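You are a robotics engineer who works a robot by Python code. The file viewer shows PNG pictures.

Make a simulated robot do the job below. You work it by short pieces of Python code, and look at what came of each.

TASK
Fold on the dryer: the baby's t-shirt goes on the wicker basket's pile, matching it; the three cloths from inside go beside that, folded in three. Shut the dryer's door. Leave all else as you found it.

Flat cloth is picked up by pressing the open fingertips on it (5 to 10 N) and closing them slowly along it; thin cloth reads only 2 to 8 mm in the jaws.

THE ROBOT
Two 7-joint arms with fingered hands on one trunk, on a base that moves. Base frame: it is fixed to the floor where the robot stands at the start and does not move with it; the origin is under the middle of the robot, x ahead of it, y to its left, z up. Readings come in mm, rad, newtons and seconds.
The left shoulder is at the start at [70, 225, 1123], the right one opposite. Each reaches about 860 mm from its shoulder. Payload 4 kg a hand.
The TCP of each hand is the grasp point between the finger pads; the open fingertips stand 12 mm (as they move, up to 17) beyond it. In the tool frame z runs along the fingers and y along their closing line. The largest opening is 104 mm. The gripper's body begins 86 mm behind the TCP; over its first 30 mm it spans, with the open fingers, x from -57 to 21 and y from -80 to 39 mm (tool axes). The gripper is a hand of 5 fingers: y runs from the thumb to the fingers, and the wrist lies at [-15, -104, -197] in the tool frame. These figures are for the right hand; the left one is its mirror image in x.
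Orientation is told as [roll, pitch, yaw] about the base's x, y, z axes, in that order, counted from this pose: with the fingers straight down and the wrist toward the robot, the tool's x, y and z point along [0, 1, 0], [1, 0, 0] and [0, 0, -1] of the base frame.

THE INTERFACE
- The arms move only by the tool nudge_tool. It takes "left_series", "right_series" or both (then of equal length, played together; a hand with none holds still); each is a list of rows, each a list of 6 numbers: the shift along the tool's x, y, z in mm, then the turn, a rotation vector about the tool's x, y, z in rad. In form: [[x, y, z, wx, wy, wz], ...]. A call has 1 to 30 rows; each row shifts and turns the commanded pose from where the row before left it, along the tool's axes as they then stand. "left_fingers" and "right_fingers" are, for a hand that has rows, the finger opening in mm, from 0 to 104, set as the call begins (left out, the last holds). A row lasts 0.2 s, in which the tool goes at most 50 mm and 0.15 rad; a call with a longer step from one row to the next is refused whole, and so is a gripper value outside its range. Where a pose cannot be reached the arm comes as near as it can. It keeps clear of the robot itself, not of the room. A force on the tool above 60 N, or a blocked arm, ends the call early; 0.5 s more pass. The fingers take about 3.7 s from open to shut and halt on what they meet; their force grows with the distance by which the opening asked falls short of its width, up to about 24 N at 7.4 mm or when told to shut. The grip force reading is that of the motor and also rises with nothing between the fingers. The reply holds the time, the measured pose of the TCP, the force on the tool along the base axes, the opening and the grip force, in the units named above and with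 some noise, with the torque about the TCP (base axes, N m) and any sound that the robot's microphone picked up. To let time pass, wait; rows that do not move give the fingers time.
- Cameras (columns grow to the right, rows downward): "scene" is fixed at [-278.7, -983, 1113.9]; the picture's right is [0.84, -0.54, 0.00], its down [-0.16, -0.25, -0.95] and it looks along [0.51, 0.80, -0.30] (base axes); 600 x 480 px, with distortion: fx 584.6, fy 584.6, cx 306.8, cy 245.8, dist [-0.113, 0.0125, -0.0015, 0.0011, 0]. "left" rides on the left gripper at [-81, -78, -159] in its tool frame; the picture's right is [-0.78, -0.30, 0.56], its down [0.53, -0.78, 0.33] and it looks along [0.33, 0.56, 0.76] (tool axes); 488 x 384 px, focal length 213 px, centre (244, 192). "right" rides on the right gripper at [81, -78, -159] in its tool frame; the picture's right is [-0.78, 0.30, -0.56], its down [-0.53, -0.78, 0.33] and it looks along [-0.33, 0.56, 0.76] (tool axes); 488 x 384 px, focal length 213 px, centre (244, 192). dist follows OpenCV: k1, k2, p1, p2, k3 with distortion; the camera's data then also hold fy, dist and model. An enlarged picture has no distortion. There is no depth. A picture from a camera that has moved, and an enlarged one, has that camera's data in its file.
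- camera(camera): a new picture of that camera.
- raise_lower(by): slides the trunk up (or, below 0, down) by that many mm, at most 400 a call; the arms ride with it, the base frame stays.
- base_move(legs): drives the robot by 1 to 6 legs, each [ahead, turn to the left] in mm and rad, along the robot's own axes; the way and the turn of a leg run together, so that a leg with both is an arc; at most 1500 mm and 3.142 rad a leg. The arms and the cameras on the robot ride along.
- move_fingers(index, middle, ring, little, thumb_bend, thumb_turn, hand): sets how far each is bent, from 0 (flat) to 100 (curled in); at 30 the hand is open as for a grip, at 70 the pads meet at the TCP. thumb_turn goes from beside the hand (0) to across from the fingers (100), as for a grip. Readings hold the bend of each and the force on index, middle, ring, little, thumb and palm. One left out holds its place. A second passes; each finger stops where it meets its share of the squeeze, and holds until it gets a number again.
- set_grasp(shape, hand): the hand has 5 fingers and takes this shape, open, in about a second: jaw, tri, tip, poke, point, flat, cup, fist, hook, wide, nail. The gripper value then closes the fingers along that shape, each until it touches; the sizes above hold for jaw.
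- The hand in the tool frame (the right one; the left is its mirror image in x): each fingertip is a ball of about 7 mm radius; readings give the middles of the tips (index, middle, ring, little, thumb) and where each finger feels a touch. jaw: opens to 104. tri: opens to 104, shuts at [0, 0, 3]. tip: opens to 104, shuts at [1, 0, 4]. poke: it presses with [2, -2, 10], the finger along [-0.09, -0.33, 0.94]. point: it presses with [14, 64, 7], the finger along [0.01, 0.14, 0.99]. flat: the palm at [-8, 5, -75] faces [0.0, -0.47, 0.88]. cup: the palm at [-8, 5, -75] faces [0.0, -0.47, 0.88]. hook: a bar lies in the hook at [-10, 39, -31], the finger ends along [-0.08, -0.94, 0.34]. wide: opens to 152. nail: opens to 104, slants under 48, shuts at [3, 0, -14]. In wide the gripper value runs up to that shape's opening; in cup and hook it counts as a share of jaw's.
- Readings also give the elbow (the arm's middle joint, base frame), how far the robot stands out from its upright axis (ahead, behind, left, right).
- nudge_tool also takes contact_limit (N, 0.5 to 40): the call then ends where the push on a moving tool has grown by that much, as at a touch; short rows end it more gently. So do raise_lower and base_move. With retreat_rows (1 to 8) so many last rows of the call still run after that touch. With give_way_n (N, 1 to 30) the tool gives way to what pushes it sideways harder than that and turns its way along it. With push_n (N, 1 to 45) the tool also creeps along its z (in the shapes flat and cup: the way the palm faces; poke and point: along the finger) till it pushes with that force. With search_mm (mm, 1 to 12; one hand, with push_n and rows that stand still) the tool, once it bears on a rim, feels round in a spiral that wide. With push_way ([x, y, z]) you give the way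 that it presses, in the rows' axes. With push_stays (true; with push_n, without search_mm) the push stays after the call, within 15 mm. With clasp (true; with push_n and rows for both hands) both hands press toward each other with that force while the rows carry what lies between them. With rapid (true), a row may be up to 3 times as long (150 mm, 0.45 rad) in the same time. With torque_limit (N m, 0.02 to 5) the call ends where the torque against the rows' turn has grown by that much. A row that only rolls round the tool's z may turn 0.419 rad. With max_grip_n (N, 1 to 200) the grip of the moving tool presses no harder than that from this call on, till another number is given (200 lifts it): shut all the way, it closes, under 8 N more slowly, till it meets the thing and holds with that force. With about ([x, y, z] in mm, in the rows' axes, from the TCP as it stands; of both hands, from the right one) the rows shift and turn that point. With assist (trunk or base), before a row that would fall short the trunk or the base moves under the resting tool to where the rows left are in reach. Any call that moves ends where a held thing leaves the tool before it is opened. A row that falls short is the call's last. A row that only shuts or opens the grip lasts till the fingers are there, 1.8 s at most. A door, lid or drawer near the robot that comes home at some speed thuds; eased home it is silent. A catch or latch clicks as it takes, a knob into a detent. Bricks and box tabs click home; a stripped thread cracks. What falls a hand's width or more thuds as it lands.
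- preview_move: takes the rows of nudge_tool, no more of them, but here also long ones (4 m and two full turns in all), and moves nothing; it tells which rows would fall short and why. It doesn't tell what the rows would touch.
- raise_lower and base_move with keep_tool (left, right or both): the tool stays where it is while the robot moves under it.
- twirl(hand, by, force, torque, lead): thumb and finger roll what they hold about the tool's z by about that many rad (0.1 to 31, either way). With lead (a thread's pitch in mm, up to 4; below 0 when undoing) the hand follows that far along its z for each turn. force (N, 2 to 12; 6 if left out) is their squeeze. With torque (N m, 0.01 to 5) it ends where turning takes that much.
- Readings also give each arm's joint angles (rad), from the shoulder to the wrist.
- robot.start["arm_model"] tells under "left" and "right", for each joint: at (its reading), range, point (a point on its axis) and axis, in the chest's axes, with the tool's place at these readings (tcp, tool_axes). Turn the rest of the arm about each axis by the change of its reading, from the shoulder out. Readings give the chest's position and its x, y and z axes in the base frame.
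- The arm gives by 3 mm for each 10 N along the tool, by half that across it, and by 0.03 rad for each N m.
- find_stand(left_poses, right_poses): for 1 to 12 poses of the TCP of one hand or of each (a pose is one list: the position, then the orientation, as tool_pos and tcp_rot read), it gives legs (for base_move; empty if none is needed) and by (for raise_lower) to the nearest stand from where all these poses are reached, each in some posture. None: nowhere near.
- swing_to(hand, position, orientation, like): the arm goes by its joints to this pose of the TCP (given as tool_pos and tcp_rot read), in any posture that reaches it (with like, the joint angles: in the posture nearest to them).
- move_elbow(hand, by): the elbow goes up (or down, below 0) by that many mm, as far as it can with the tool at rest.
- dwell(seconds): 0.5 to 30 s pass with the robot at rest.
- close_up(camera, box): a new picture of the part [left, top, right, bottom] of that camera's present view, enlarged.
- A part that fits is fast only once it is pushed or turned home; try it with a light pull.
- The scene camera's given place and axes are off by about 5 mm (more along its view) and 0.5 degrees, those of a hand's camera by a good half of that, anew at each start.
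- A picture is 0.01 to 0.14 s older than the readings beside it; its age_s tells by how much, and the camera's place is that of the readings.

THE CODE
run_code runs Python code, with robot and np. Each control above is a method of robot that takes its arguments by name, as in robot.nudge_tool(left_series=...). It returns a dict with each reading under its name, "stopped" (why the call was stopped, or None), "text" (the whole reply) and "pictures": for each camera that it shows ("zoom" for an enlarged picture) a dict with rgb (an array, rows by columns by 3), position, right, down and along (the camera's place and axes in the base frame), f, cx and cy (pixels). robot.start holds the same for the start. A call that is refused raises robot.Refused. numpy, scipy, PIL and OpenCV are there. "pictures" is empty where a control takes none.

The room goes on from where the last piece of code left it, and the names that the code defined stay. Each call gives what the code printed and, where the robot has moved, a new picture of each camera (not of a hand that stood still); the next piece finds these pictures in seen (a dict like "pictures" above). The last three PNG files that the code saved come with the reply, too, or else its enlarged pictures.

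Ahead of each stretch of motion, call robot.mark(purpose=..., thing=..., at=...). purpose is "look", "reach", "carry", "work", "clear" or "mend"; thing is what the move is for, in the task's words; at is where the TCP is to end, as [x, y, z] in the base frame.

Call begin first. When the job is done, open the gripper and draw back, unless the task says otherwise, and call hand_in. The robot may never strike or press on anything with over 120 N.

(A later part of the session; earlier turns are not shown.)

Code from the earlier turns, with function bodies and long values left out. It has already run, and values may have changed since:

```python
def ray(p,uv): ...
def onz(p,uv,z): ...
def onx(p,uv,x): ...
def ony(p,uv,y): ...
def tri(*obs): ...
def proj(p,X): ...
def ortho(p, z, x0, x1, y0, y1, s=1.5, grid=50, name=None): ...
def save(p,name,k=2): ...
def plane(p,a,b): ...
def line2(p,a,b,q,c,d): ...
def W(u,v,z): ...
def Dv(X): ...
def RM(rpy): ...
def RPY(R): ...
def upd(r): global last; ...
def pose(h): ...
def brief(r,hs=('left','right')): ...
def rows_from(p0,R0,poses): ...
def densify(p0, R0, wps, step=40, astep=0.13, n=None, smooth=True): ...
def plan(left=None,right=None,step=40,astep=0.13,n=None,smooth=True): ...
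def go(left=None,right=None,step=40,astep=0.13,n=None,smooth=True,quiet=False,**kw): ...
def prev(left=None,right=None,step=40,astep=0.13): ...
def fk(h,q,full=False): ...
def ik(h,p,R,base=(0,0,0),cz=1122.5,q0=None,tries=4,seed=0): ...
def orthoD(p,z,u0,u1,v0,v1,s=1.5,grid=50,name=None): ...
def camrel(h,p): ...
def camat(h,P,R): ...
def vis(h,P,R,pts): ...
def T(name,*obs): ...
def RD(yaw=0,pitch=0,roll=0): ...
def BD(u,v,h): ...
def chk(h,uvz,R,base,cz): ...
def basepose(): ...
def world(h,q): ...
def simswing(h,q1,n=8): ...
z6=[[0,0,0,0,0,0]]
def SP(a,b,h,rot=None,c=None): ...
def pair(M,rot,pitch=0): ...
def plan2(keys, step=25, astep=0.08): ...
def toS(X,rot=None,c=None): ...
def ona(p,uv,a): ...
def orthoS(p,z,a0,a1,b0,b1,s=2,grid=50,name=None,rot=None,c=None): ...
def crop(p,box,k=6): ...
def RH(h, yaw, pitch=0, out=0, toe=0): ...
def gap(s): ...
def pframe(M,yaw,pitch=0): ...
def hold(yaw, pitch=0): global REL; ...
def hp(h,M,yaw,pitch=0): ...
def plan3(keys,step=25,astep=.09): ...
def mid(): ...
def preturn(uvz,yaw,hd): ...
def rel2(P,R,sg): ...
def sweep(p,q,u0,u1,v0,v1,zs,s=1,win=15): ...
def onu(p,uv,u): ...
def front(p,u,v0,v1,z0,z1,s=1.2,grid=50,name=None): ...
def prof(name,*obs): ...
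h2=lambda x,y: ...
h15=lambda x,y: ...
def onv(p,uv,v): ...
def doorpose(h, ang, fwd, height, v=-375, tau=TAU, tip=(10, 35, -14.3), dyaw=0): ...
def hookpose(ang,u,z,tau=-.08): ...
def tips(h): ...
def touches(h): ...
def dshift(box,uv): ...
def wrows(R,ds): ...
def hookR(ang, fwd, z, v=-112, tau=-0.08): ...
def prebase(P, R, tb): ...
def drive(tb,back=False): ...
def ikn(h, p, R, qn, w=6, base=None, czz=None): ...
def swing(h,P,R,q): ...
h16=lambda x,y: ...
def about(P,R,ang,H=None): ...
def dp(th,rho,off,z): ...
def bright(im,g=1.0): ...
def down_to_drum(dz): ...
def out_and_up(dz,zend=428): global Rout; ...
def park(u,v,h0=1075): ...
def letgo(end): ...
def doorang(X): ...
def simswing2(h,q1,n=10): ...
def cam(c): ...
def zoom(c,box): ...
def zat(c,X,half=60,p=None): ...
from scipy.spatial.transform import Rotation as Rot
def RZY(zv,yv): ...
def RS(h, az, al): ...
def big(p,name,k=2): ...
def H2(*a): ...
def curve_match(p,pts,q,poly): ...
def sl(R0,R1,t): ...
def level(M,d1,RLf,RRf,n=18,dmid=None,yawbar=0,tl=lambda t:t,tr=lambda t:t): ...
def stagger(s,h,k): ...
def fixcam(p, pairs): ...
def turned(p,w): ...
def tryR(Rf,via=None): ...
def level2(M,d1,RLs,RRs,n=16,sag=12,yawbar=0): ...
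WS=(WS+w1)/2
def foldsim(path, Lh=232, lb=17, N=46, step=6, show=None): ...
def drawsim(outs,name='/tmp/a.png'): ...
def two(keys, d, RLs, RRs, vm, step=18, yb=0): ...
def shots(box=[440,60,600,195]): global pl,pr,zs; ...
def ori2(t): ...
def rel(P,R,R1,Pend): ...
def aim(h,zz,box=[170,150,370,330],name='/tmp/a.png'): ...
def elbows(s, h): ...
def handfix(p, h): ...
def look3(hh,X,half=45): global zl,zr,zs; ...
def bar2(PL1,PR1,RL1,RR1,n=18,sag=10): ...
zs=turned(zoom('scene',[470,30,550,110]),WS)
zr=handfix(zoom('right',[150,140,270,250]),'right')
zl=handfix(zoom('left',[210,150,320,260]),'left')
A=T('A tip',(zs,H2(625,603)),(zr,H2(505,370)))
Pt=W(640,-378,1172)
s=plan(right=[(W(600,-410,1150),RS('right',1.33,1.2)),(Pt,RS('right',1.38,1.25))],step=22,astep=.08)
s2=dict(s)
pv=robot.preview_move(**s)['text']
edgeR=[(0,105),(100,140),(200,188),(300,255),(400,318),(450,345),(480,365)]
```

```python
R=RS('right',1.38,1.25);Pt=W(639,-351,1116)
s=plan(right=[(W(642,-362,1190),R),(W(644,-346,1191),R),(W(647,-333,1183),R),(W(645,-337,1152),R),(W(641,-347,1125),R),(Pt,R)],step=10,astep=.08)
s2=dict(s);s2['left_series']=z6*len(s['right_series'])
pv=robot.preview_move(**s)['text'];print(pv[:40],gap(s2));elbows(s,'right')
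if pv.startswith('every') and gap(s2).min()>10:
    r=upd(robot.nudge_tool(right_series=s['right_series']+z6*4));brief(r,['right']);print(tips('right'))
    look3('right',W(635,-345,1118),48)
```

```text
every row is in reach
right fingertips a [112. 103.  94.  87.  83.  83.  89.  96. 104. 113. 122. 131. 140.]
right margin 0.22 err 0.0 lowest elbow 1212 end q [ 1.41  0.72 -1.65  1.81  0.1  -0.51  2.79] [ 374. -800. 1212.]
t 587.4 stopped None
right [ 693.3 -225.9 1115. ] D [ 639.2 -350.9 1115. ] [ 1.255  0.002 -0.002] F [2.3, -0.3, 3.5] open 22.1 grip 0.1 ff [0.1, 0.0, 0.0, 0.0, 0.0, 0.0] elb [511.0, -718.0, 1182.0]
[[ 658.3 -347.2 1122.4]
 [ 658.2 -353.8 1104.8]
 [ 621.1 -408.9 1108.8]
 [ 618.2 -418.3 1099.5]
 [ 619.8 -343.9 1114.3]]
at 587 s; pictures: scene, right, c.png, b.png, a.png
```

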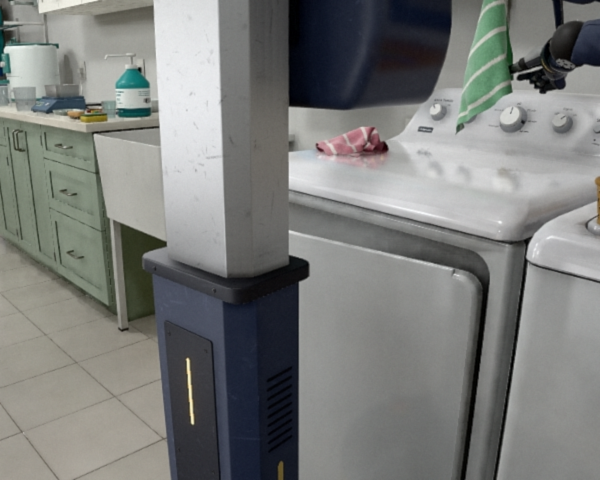

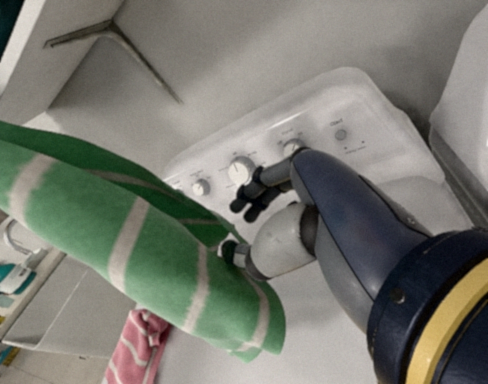

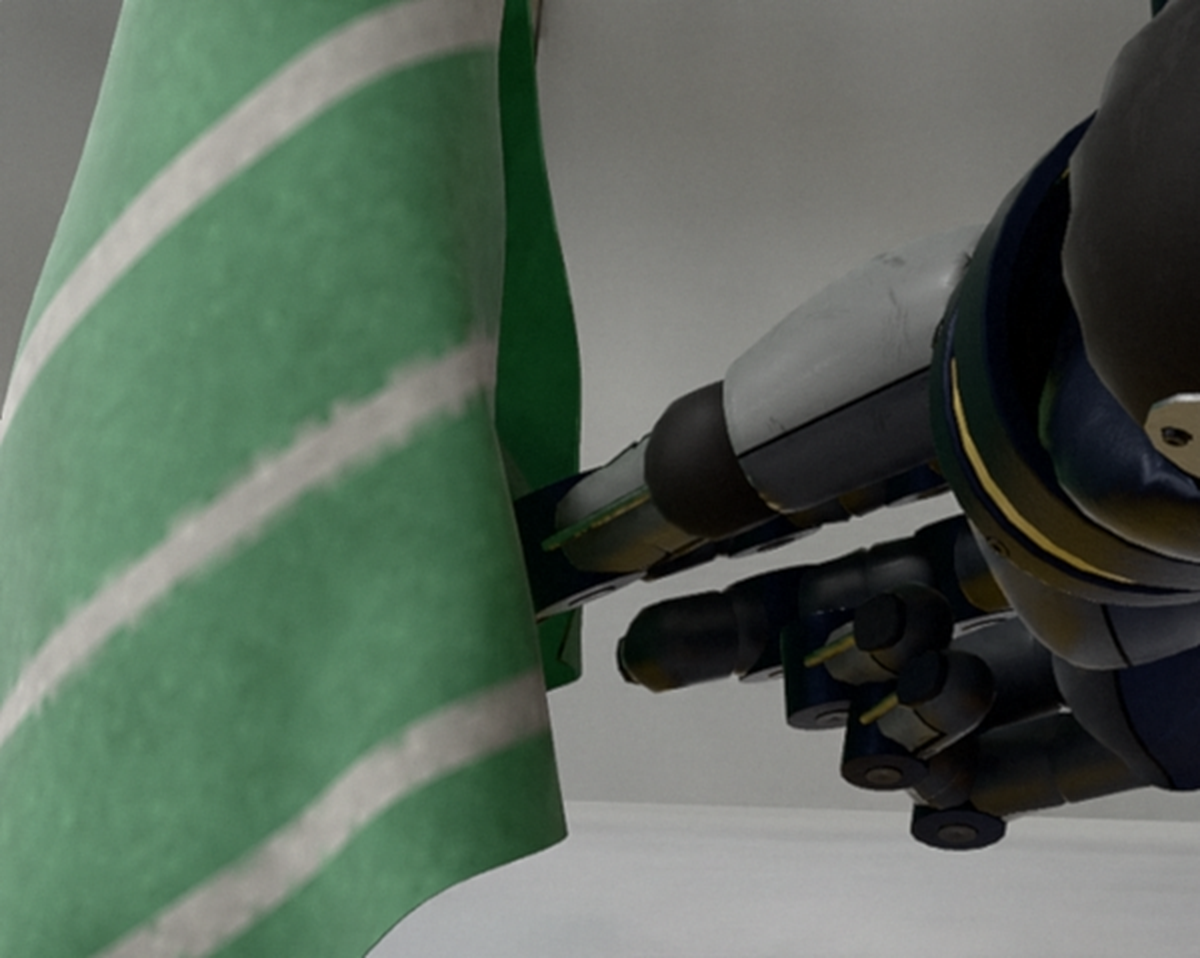

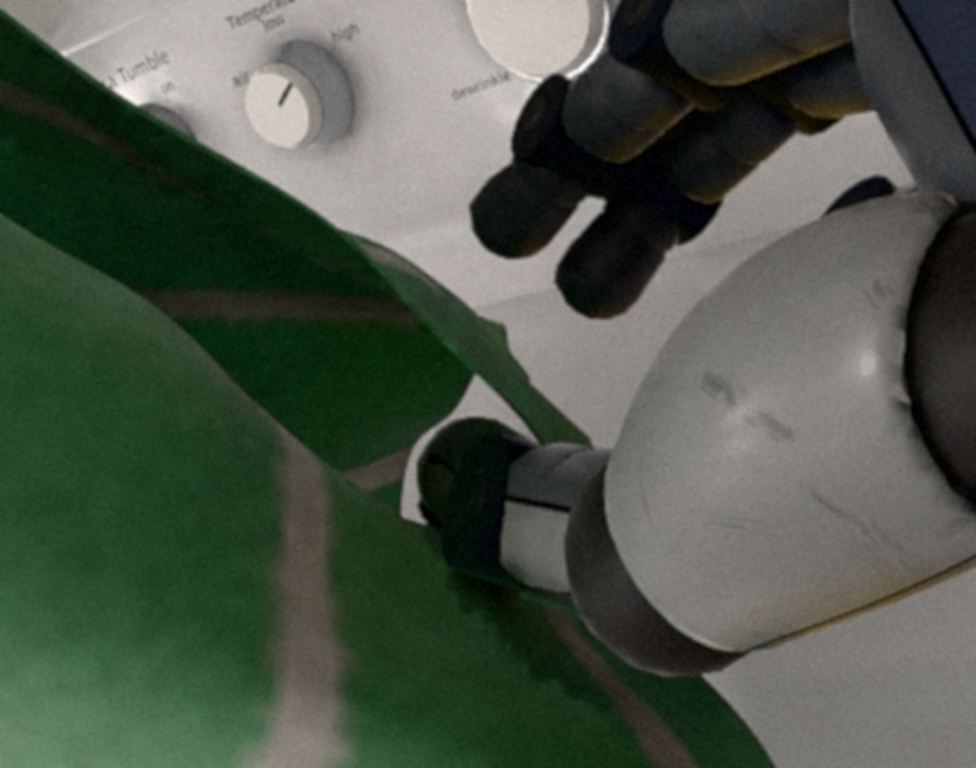

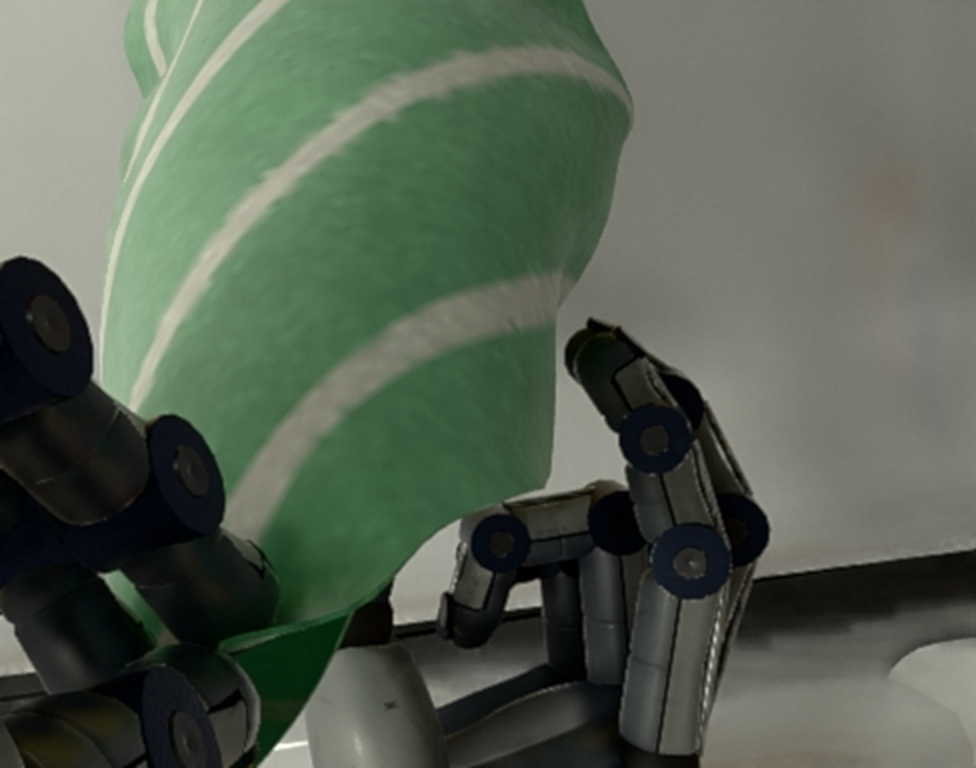

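```python
P,R=pose('right')
r=upd(robot.nudge_tool(right_series=wrows(R,[W(-1.5,1.5,0),W(-1.5,1.5,0)])+z6*3,right_fingers=0,max_grip_n=14));brief(r,['right']);print(tips('right'))
look3('right',W(635,-345,1118),48)
print(np.linalg.norm(pose('left')[0]-pose('right')[0]))
```

```text
t 588.9 stopped None
right [ 689.8 -223.1 1115.7] D [ 636.3 -347.5 1115.7] [ 1.255  0.002 -0.002] F [2.8, -0.5, 4.3] open 0.0 grip 13.9 ff [0.0, 0.0, 0.1, 0.0, 0.0, 0.1] elb [511.0, -716.0, 1181.0]
[[ 639.9 -340.8 1123.4]
 [ 640.3 -344.5 1106.6]
 [ 618.2 -405.5 1109.5]
 [ 615.3 -414.9 1100.2]
 [ 629.1 -342.7 1114.2]]
181.21594852550922
at 589 s; pictures: scene, right, c.png, b.png, a.png
```

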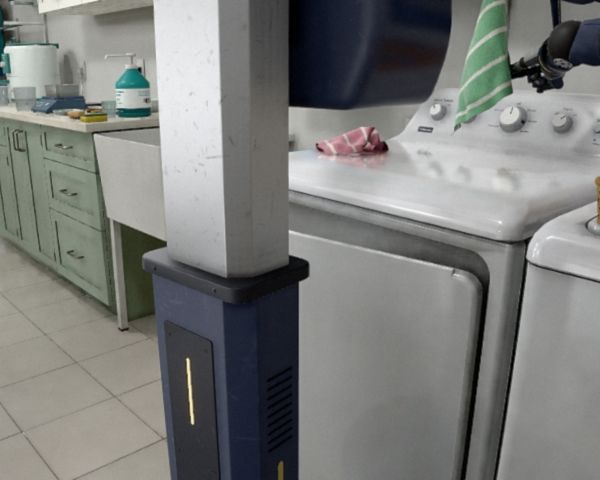

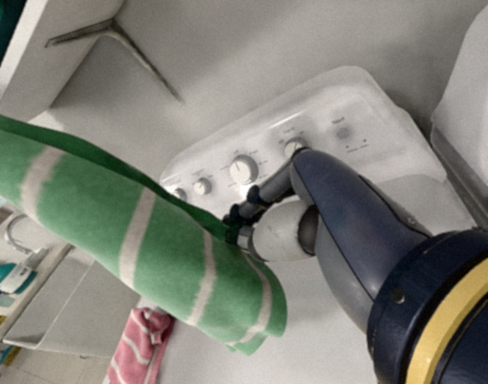

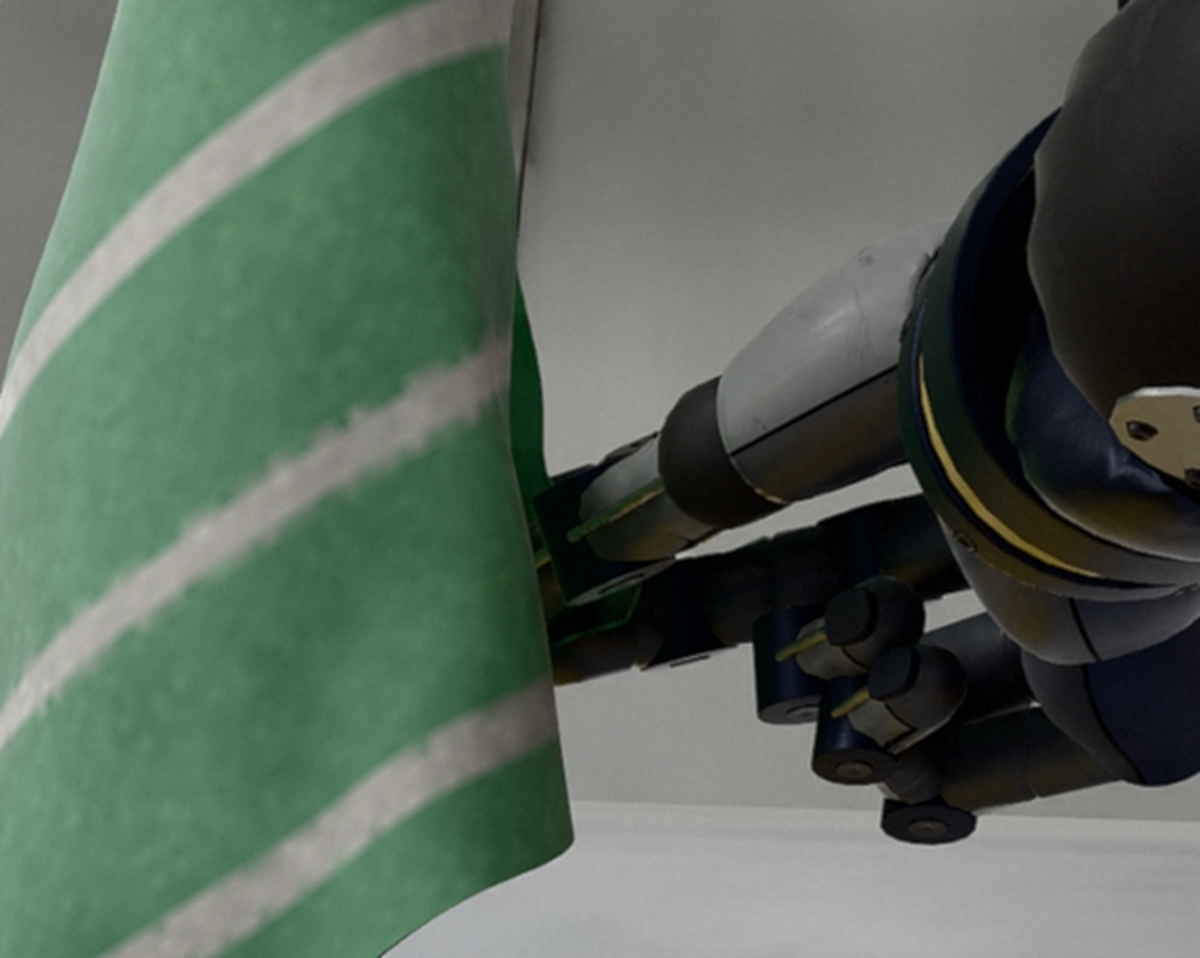

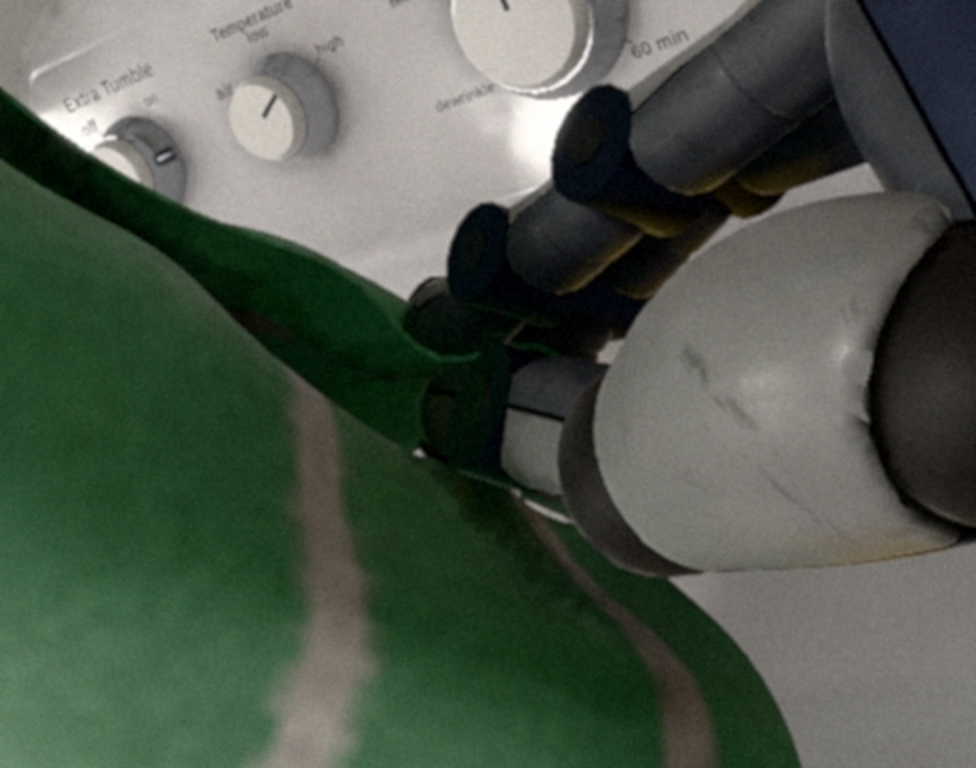

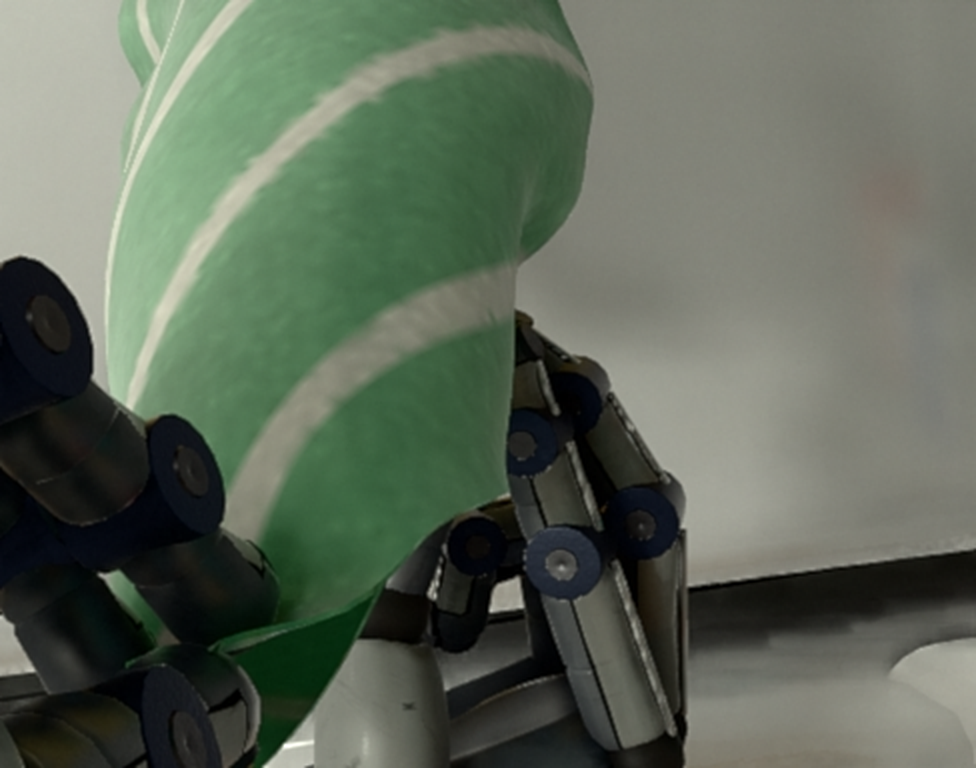

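```python
def twist(s):
    st={h:pose(h) for h in('left','right')};out=[]
    for a,b in [([0]*6,[0]*6)]+list(zip(s['left_series'],s['right_series'])):
        for h,row in(('left',a),('right',b)):
            P,R=st[h];st[h]=(P+R@np.array(row[:3]),R@Rot.from_rotvec(row[3:]).as_matrix())
        e=st['right'][0]-st['left'][0];e/=np.linalg.norm(e)
        nl=st['left'][1]@np.array([0,.7,-.7]);nr=st['right'][1][:,1]
        c=nl@e;nl=nl-e*c;nr=nr-e*(nr@e);out.append((np.arctan2(np.cross(nl,nr)@e,nl@nr),c))
    o=np.array(out);return np.degrees(np.unwrap(o[:,0])).round(),o[:,1].round(2)
M=W(590,-350,1188)
for RLs in ([(1,RH('left',-.5,-.15,0))],[(.5,RH('left',.75,.2,0)),(1,RH('left',-.5,-.15,0))]):
    s=level2(M,188,RLs,[(1,RH('right',.1,-.1,.4))],n=26,sag=12)
    print(gap(s));print(twist(s));print(robot.preview_move(**s)['text'][:200]);elbows(s,'right');elbows(s,'left')
```

```text
[138. 134. 131. 128. 127. 126. 126. 127. 129. 132. 135. 140. 145. 148. 149. 139. 128. 118. 110. 103.  98.  95.  95.  96.  99. 104.]
(array([123., 117., 111., 105.,  98.,  92.,  85.,  77.,  69.,  60.,  50.,  39.,  28.,  17.,   6.,  -4., -12., -19., -25., -30., -34., -38., -41., -44., -46.,
       -49., -51.]), array([-0.24, -0.27, -0.32, -0.36, -0.42, -0.47, -0.53, -0.58, -0.63, -0.67, -0.7 , -0.72, -0.73, -0.73, -0.71, -0.67, -0.62, -0.56, -0.49, -0.4 , -0.31,
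       -0.21, -0.11, -0.01,  0.09,  0.19,  0.28]))
every row is in reach
left fingertips at the last pose, as now bent (base frame): [[630.0, -152.0, 1186.0], [637.0, -135.0, 1186.0], [621.0, -113.0, 1253.0], [623.0, -101.0, 1257.0], [621.0, -141.0, 1
right margin 0.49 err 0.0 lowest elbow 1185 end q [ 1.61  0.8  -1.31  1.91  1.15 -1.19  1.29] [ 362. -823. 1271.]
left margin 0.36 err 0.0 lowest elbow 1339 end q [ 1.9   0.72 -1.67  1.72  1.48 -0.92  0.5 ] [ 272.   49. 1339.]
[138. 133. 129. 126. 123. 121. 120. 120. 121. 123. 126. 130. 121. 108.  95.  84.  75.  68.  64.  63.  64.  68.  75.  84.  93. 104.]
(array([123., 117., 110., 103.,  96.,  88.,  80.,  70.,  59.,  47.,  34.,  20.,   8.,  -3., -11., -17., -22., -27., -31., -34., -37., -40., -42., -44., -47.,
       -49., -51.]), array([-0.24, -0.3 , -0.37, -0.44, -0.51, -0.57, -0.63, -0.69, -0.73, -0.76, -0.77, -0.76, -0.74, -0.7 , -0.65, -0.6 , -0.53, -0.46, -0.38, -0.3 , -0.21,
       -0.13, -0.04,  0.05,  0.13,  0.21,  0.28]))
every row is in reach
left fingertips at the last pose, as now bent (base frame): [[630.0, -152.0, 1186.0], [637.0, -135.0, 1186.0], [621.0, -113.0, 1253.0], [623.0, -101.0, 1256.0], [621.0, -141.0, 1
right margin 0.49 err 0.0 lowest elbow 1185 end q [ 1.61  0.8  -1.31  1.91  1.15 -1.19  1.29] [ 362. -823. 1271.]
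left margin 0.19 err 0.0 lowest elbow 1346 end q [ 1.93  0.72 -1.72  1.72  1.5  -0.9   0.5 ] [ 270.   48. 1346.]
at 590 s; pictures: scene
```

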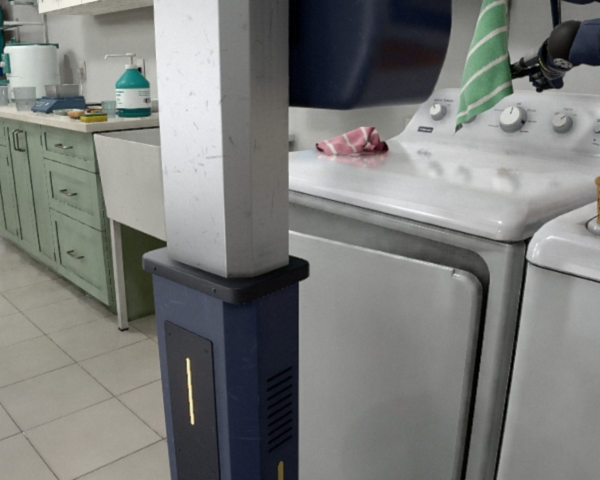

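```python
M=W(610,-350,1198)
s=level2(M,190,[(1,RH('left',-.5,-.15,0))],[(1,RH('right',.1,-.1,.4))],n=24,sag=12)
pv=robot.preview_move(**s)['text'];print(pv[:40],gap(s).min())
if pv.startswith('every') and gap(s).min()>10:
    robot.mark(purpose='work',thing='green cloth',at=list(M))
    r=upd(robot.nudge_tool(**s));brief(r)
    shots([420,0,600,180])
```

```text
every row is in reach
left fingertips at 96.0
t 595.5 stopped None
left [ 646.7 -137.1 1197.2] D [ 609.9 -254.9 1197.2] [-0.009 -0.157 -0.311] F [0.1, 0.6, 1.7] open 3.1 grip 14.1 ff [0.0, 0.0, 0.0, 0.0, 0.1, 0.1] elb [271.0, 91.0, 1322.0]
right [ 681.7 -323.8 1197.8] D [ 609.6 -444.9 1197.8] [ 0.398 -0.101  0.288] F [1.5, -2.4, 0.7] open 0.0 grip 13.9 ff [0.0, 0.1, 0.0, 0.0, 0.0, 0.0] elb [476.0, -731.0, 1404.0]
at 596 s; pictures: scene, right, left, c.png, a.png, b.png
```

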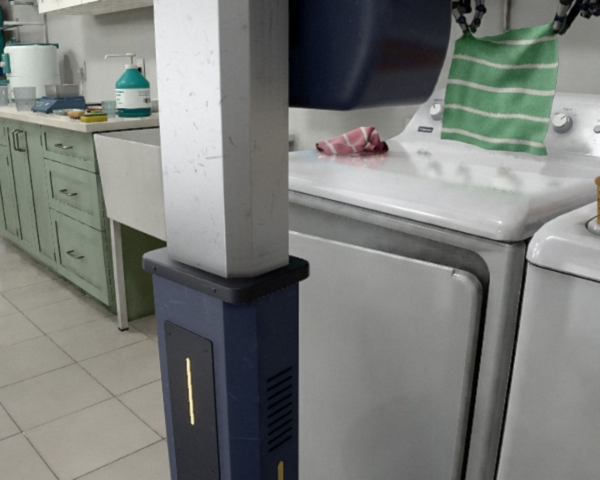

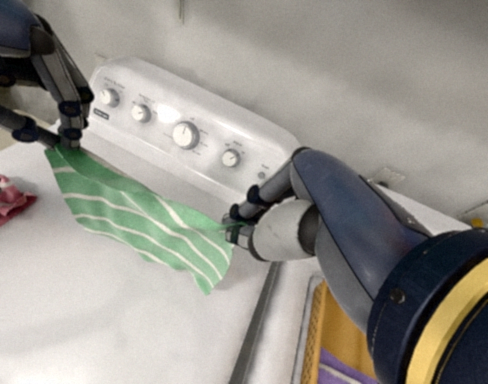

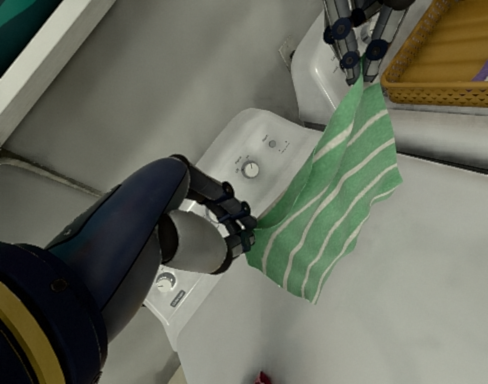

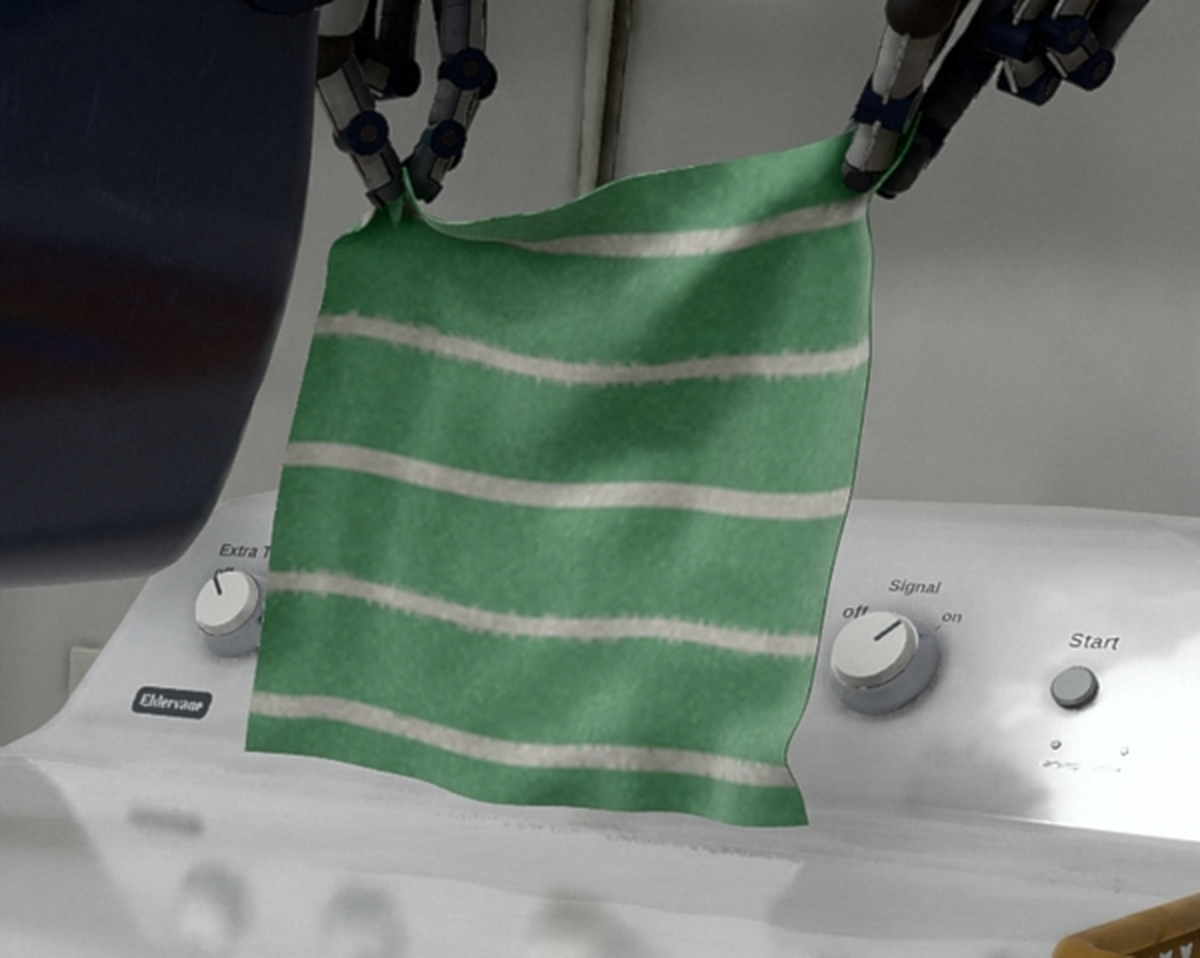

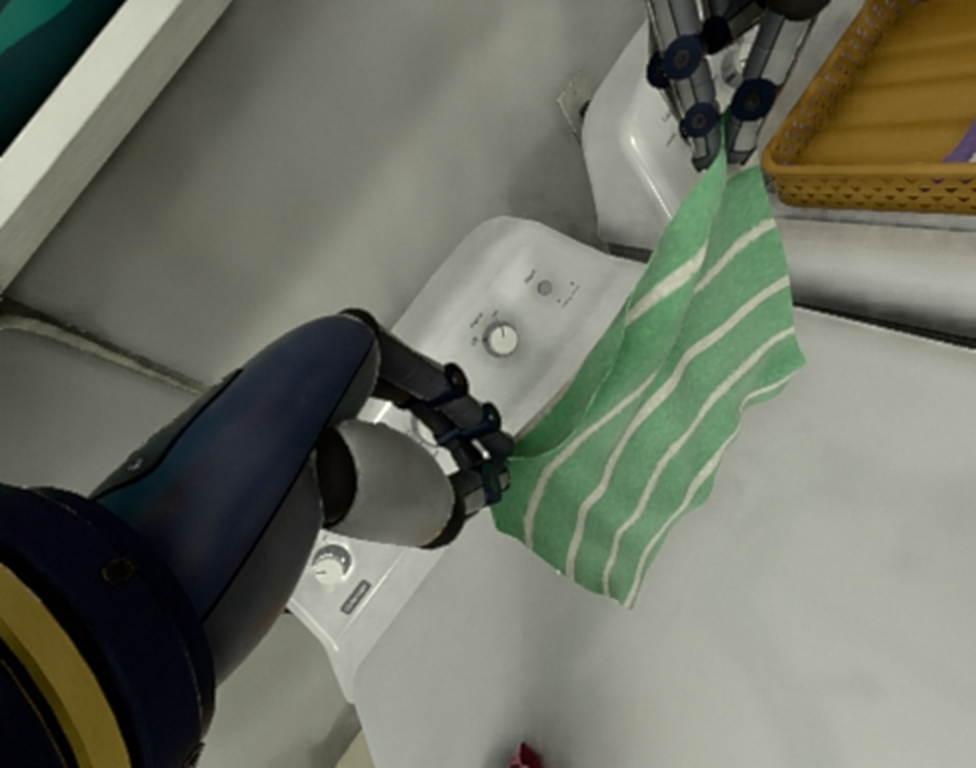

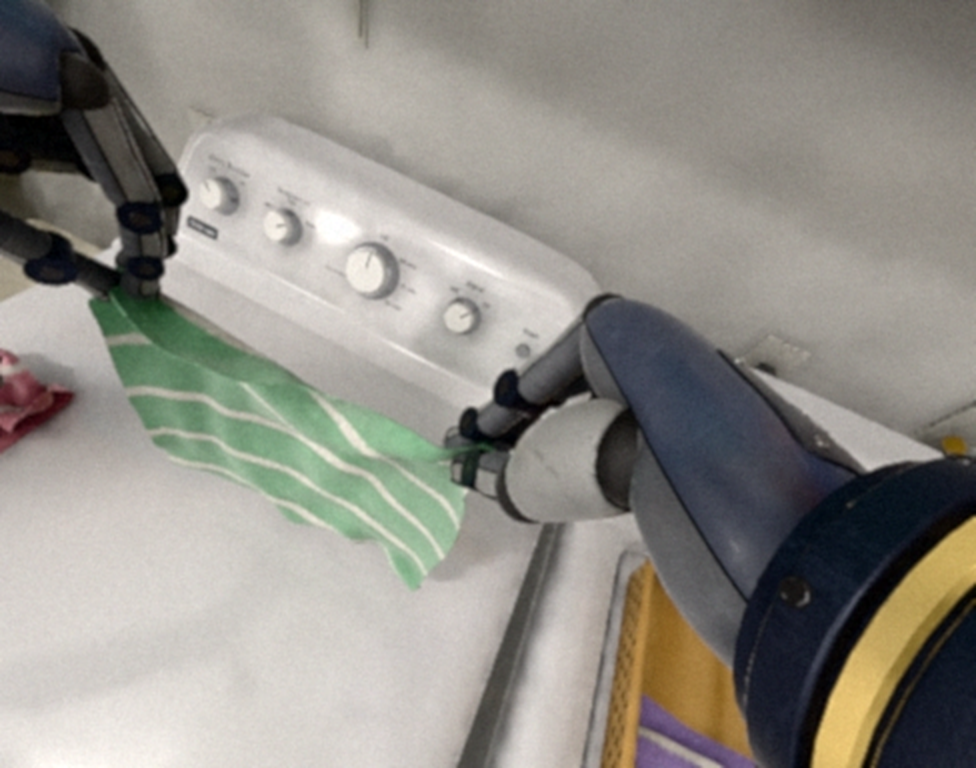

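```python
zs=turned(zoom('scene',[430,10,580,160]),WS);big(zs,'/tmp/c.png')
zr=handfix(zoom('right',[30,125,260,305]),'right');big(zr,'/tmp/b.png')
zl=handfix(zoom('left',[210,50,440,315]),'left');big(zl,'/tmp/a.png')
```

```text
at 596 s; pictures: c.png, b.png, a.png
```

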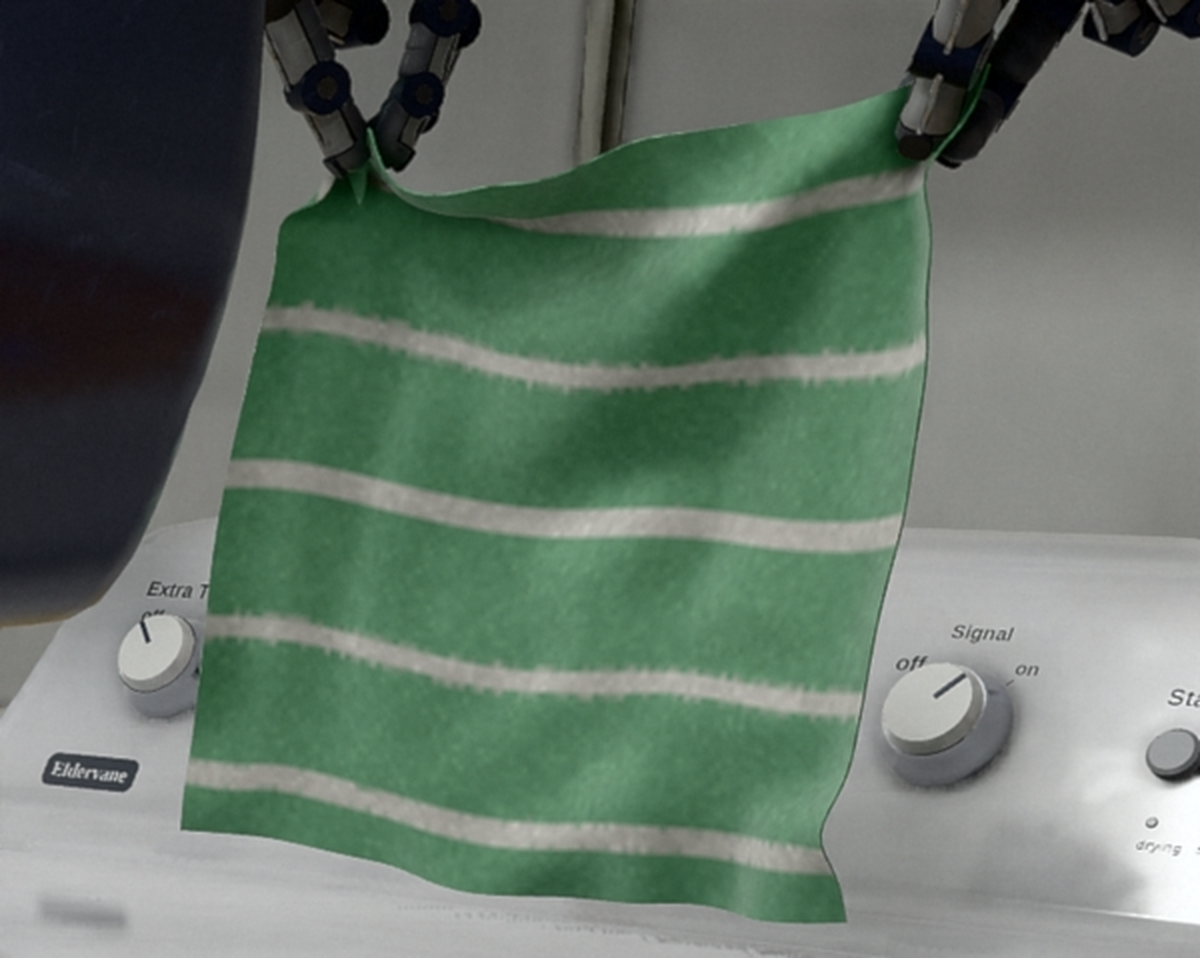

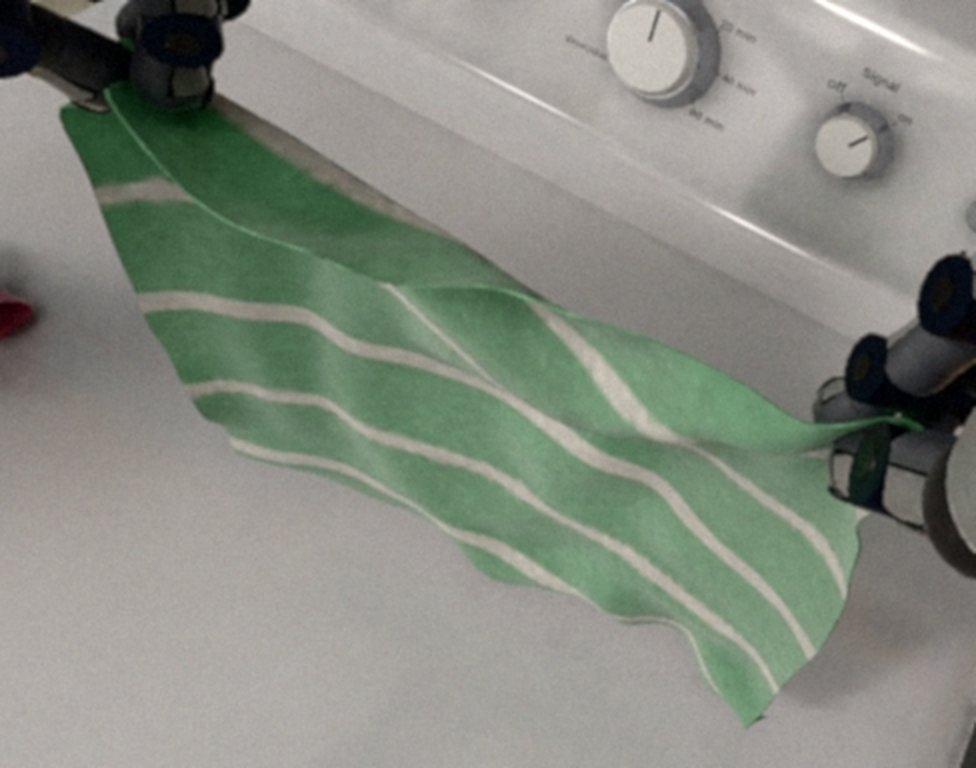

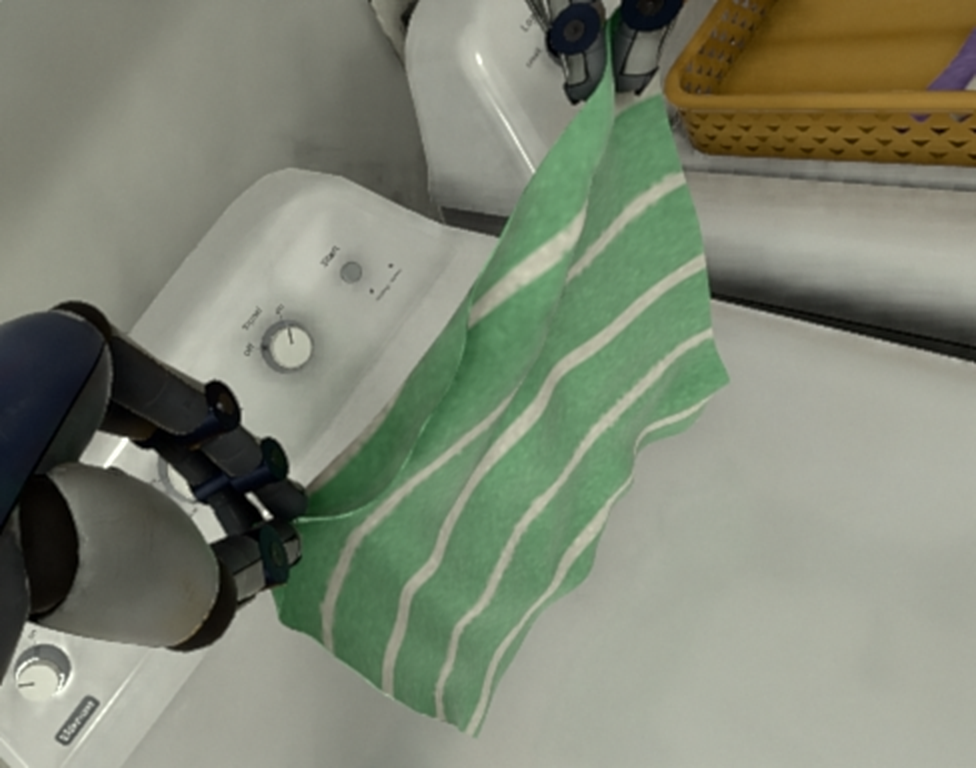

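```python
T('left bottom',(zs,H2(182,829)),(zl,H2(476,737)))
T('right bottom',(zs,H2(846,922)),(zl,H2(706,408)))
T('L s5',(zs,H2(188,773)),(zl,H2(472,733)),(zr,H2(232,443)))
T('L s4',(zs,H2(205,628)),(zl,H2(441,719)),(zr,H2(190,390)))
T('L s3',(zs,H2(228,475)),(zl,H2(388,694)),(zr,H2(141,304)))
T('L s2',(zs,H2(264,319)),(zl,H2(329,650)),(zr,H2(98,197)))
T('L shoulder',(zs,H2(281,222)),(zl,H2(280,617)),(zr,H2(62,112)))
T('R s4',(zs,H2(858,706)),(zl,H2(712,334)),(zr,H2(777,690)))
T('R s3',(zs,H2(900,531)),(zl,H2(704,261)),(zr,H2(812,654)))
T('R s2',(zs,H2(925,353)),(zl,H2(683,178)),(zr,H2(845,591)))
print(tips('left'),tips('right'))
```

```text
left bottom D [ 600.3 -213.8  976.7] [0.8, 0.8]
right bottom D [ 608.  -442.3  964.3] [6.4, 6.4]
L s5 D [ 596.3 -217.5  996.3] [0.7, 0.9, 0.3]
L s4 D [ 593.9 -221.6 1045.2] [0.9, 1.4, 0.8]
L s3 D [ 596.8 -223.8 1095.4] [1.5, 1.6, 0.8]
L s2 D [ 600.2 -230.9 1145.1] [1.7, 1.7, 0.5]
L shoulder D [ 602.9 -233.7 1175.3] [1.1, 1.3, 0.7]
R s4 D [ 598.4 -447.5 1031.4] [1.3, 2.7, 2.3]
R s3 D [ 599.3 -452.6 1081.7] [1.7, 2.5, 1.9]
R s2 D [ 601.8 -452.6 1131.5] [1.4, 1.8, 1.5]
[[ 610.3 -265.2 1195.3]
 [ 620.9 -251.1 1195.2]
 [ 609.8 -225.5 1260.2]
 [ 613.4 -214.7 1265.3]
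 [ 605.2 -253.1 1195.6]] [[ 610.9 -434.1 1197.6]
 [ 611.2 -450.2 1191.8]
 [ 604.2 -494.9 1248.3]
 [ 604.3 -507.  1247.1]
 [ 603.9 -442.9 1194.1]]
at 596 s; pictures: none, as the robot has not moved
```

```python
du=25;vm=-350;d=199
RLf=RH('left',-.5,-.15,0);RRf=RH('right',.1,-.1,.4)
def keysLR(keys,dzl,dzr,dul=0,dur=0,RLs=None,RRs=None):
    n=len(keys);f=lambda a,i:(a[i] if hasattr(a,'__len__') else a)
    L=[(W(u+du+f(dul,i),vm+d/2,z+f(dzl,i)),RLs[i] if RLs else RLf) for i,(u,z) in enumerate(keys)]
    Rr=[(W(u+du+f(dur,i),vm-d/2,z+f(dzr,i)),RRs[i] if RRs else RRf) for i,(u,z) in enumerate(keys)]
    return L,Rr
L,Rr=keysLR([(583,1172),(565,1150),(525,1120),(490,1100),(482,1089)],-8,5)
s=plan(L,Rr,step=15);pv=robot.preview_move(**s)['text'];print(pv[:30],gap(s).min(),len(s['left_series']));elbows(s,'right')
if pv.startswith('every') and gap(s).min()>10:
    robot.mark(purpose='work',thing='green cloth',at=list((L[-1][0]+Rr[-1][0])/2))
    r=upd(robot.nudge_tool(**s));brief(r)
    shots([410,40,590,210])
```

```text
every row is in reach
left fin 111.0 12
right margin 0.25 err 0.0 lowest elbow 1379 end q [ 2.16  0.81 -2.24  2.27  0.83 -0.78  1.97] [ 326. -830. 1379.]
t 599.5 stopped None
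left [ 544.9 -151.2 1081.9] D [ 507.3 -249.9 1081.9] [ 0.002 -0.143 -0.312] F [-0.1, 2.4, 0.4] open 3.1 grip 14.1 ff [0.1, 0.0, 0.0, 0.0, 0.1, 0.0] elb [214.0, 132.0, 1275.0]
right [ 581.2 -347.4 1094.1] D [ 506.5 -449.4 1094.1] [ 0.4   -0.099  0.286] F [0.1, -1.5, 2.2] open 0.0 grip 13.8 ff [0.0, 0.0, 0.1, 0.0, 0.1, 0.0] elb [480.0, -762.0, 1360.0]
at 600 s; pictures: scene, right, left, c.png, a.png, b.png
```

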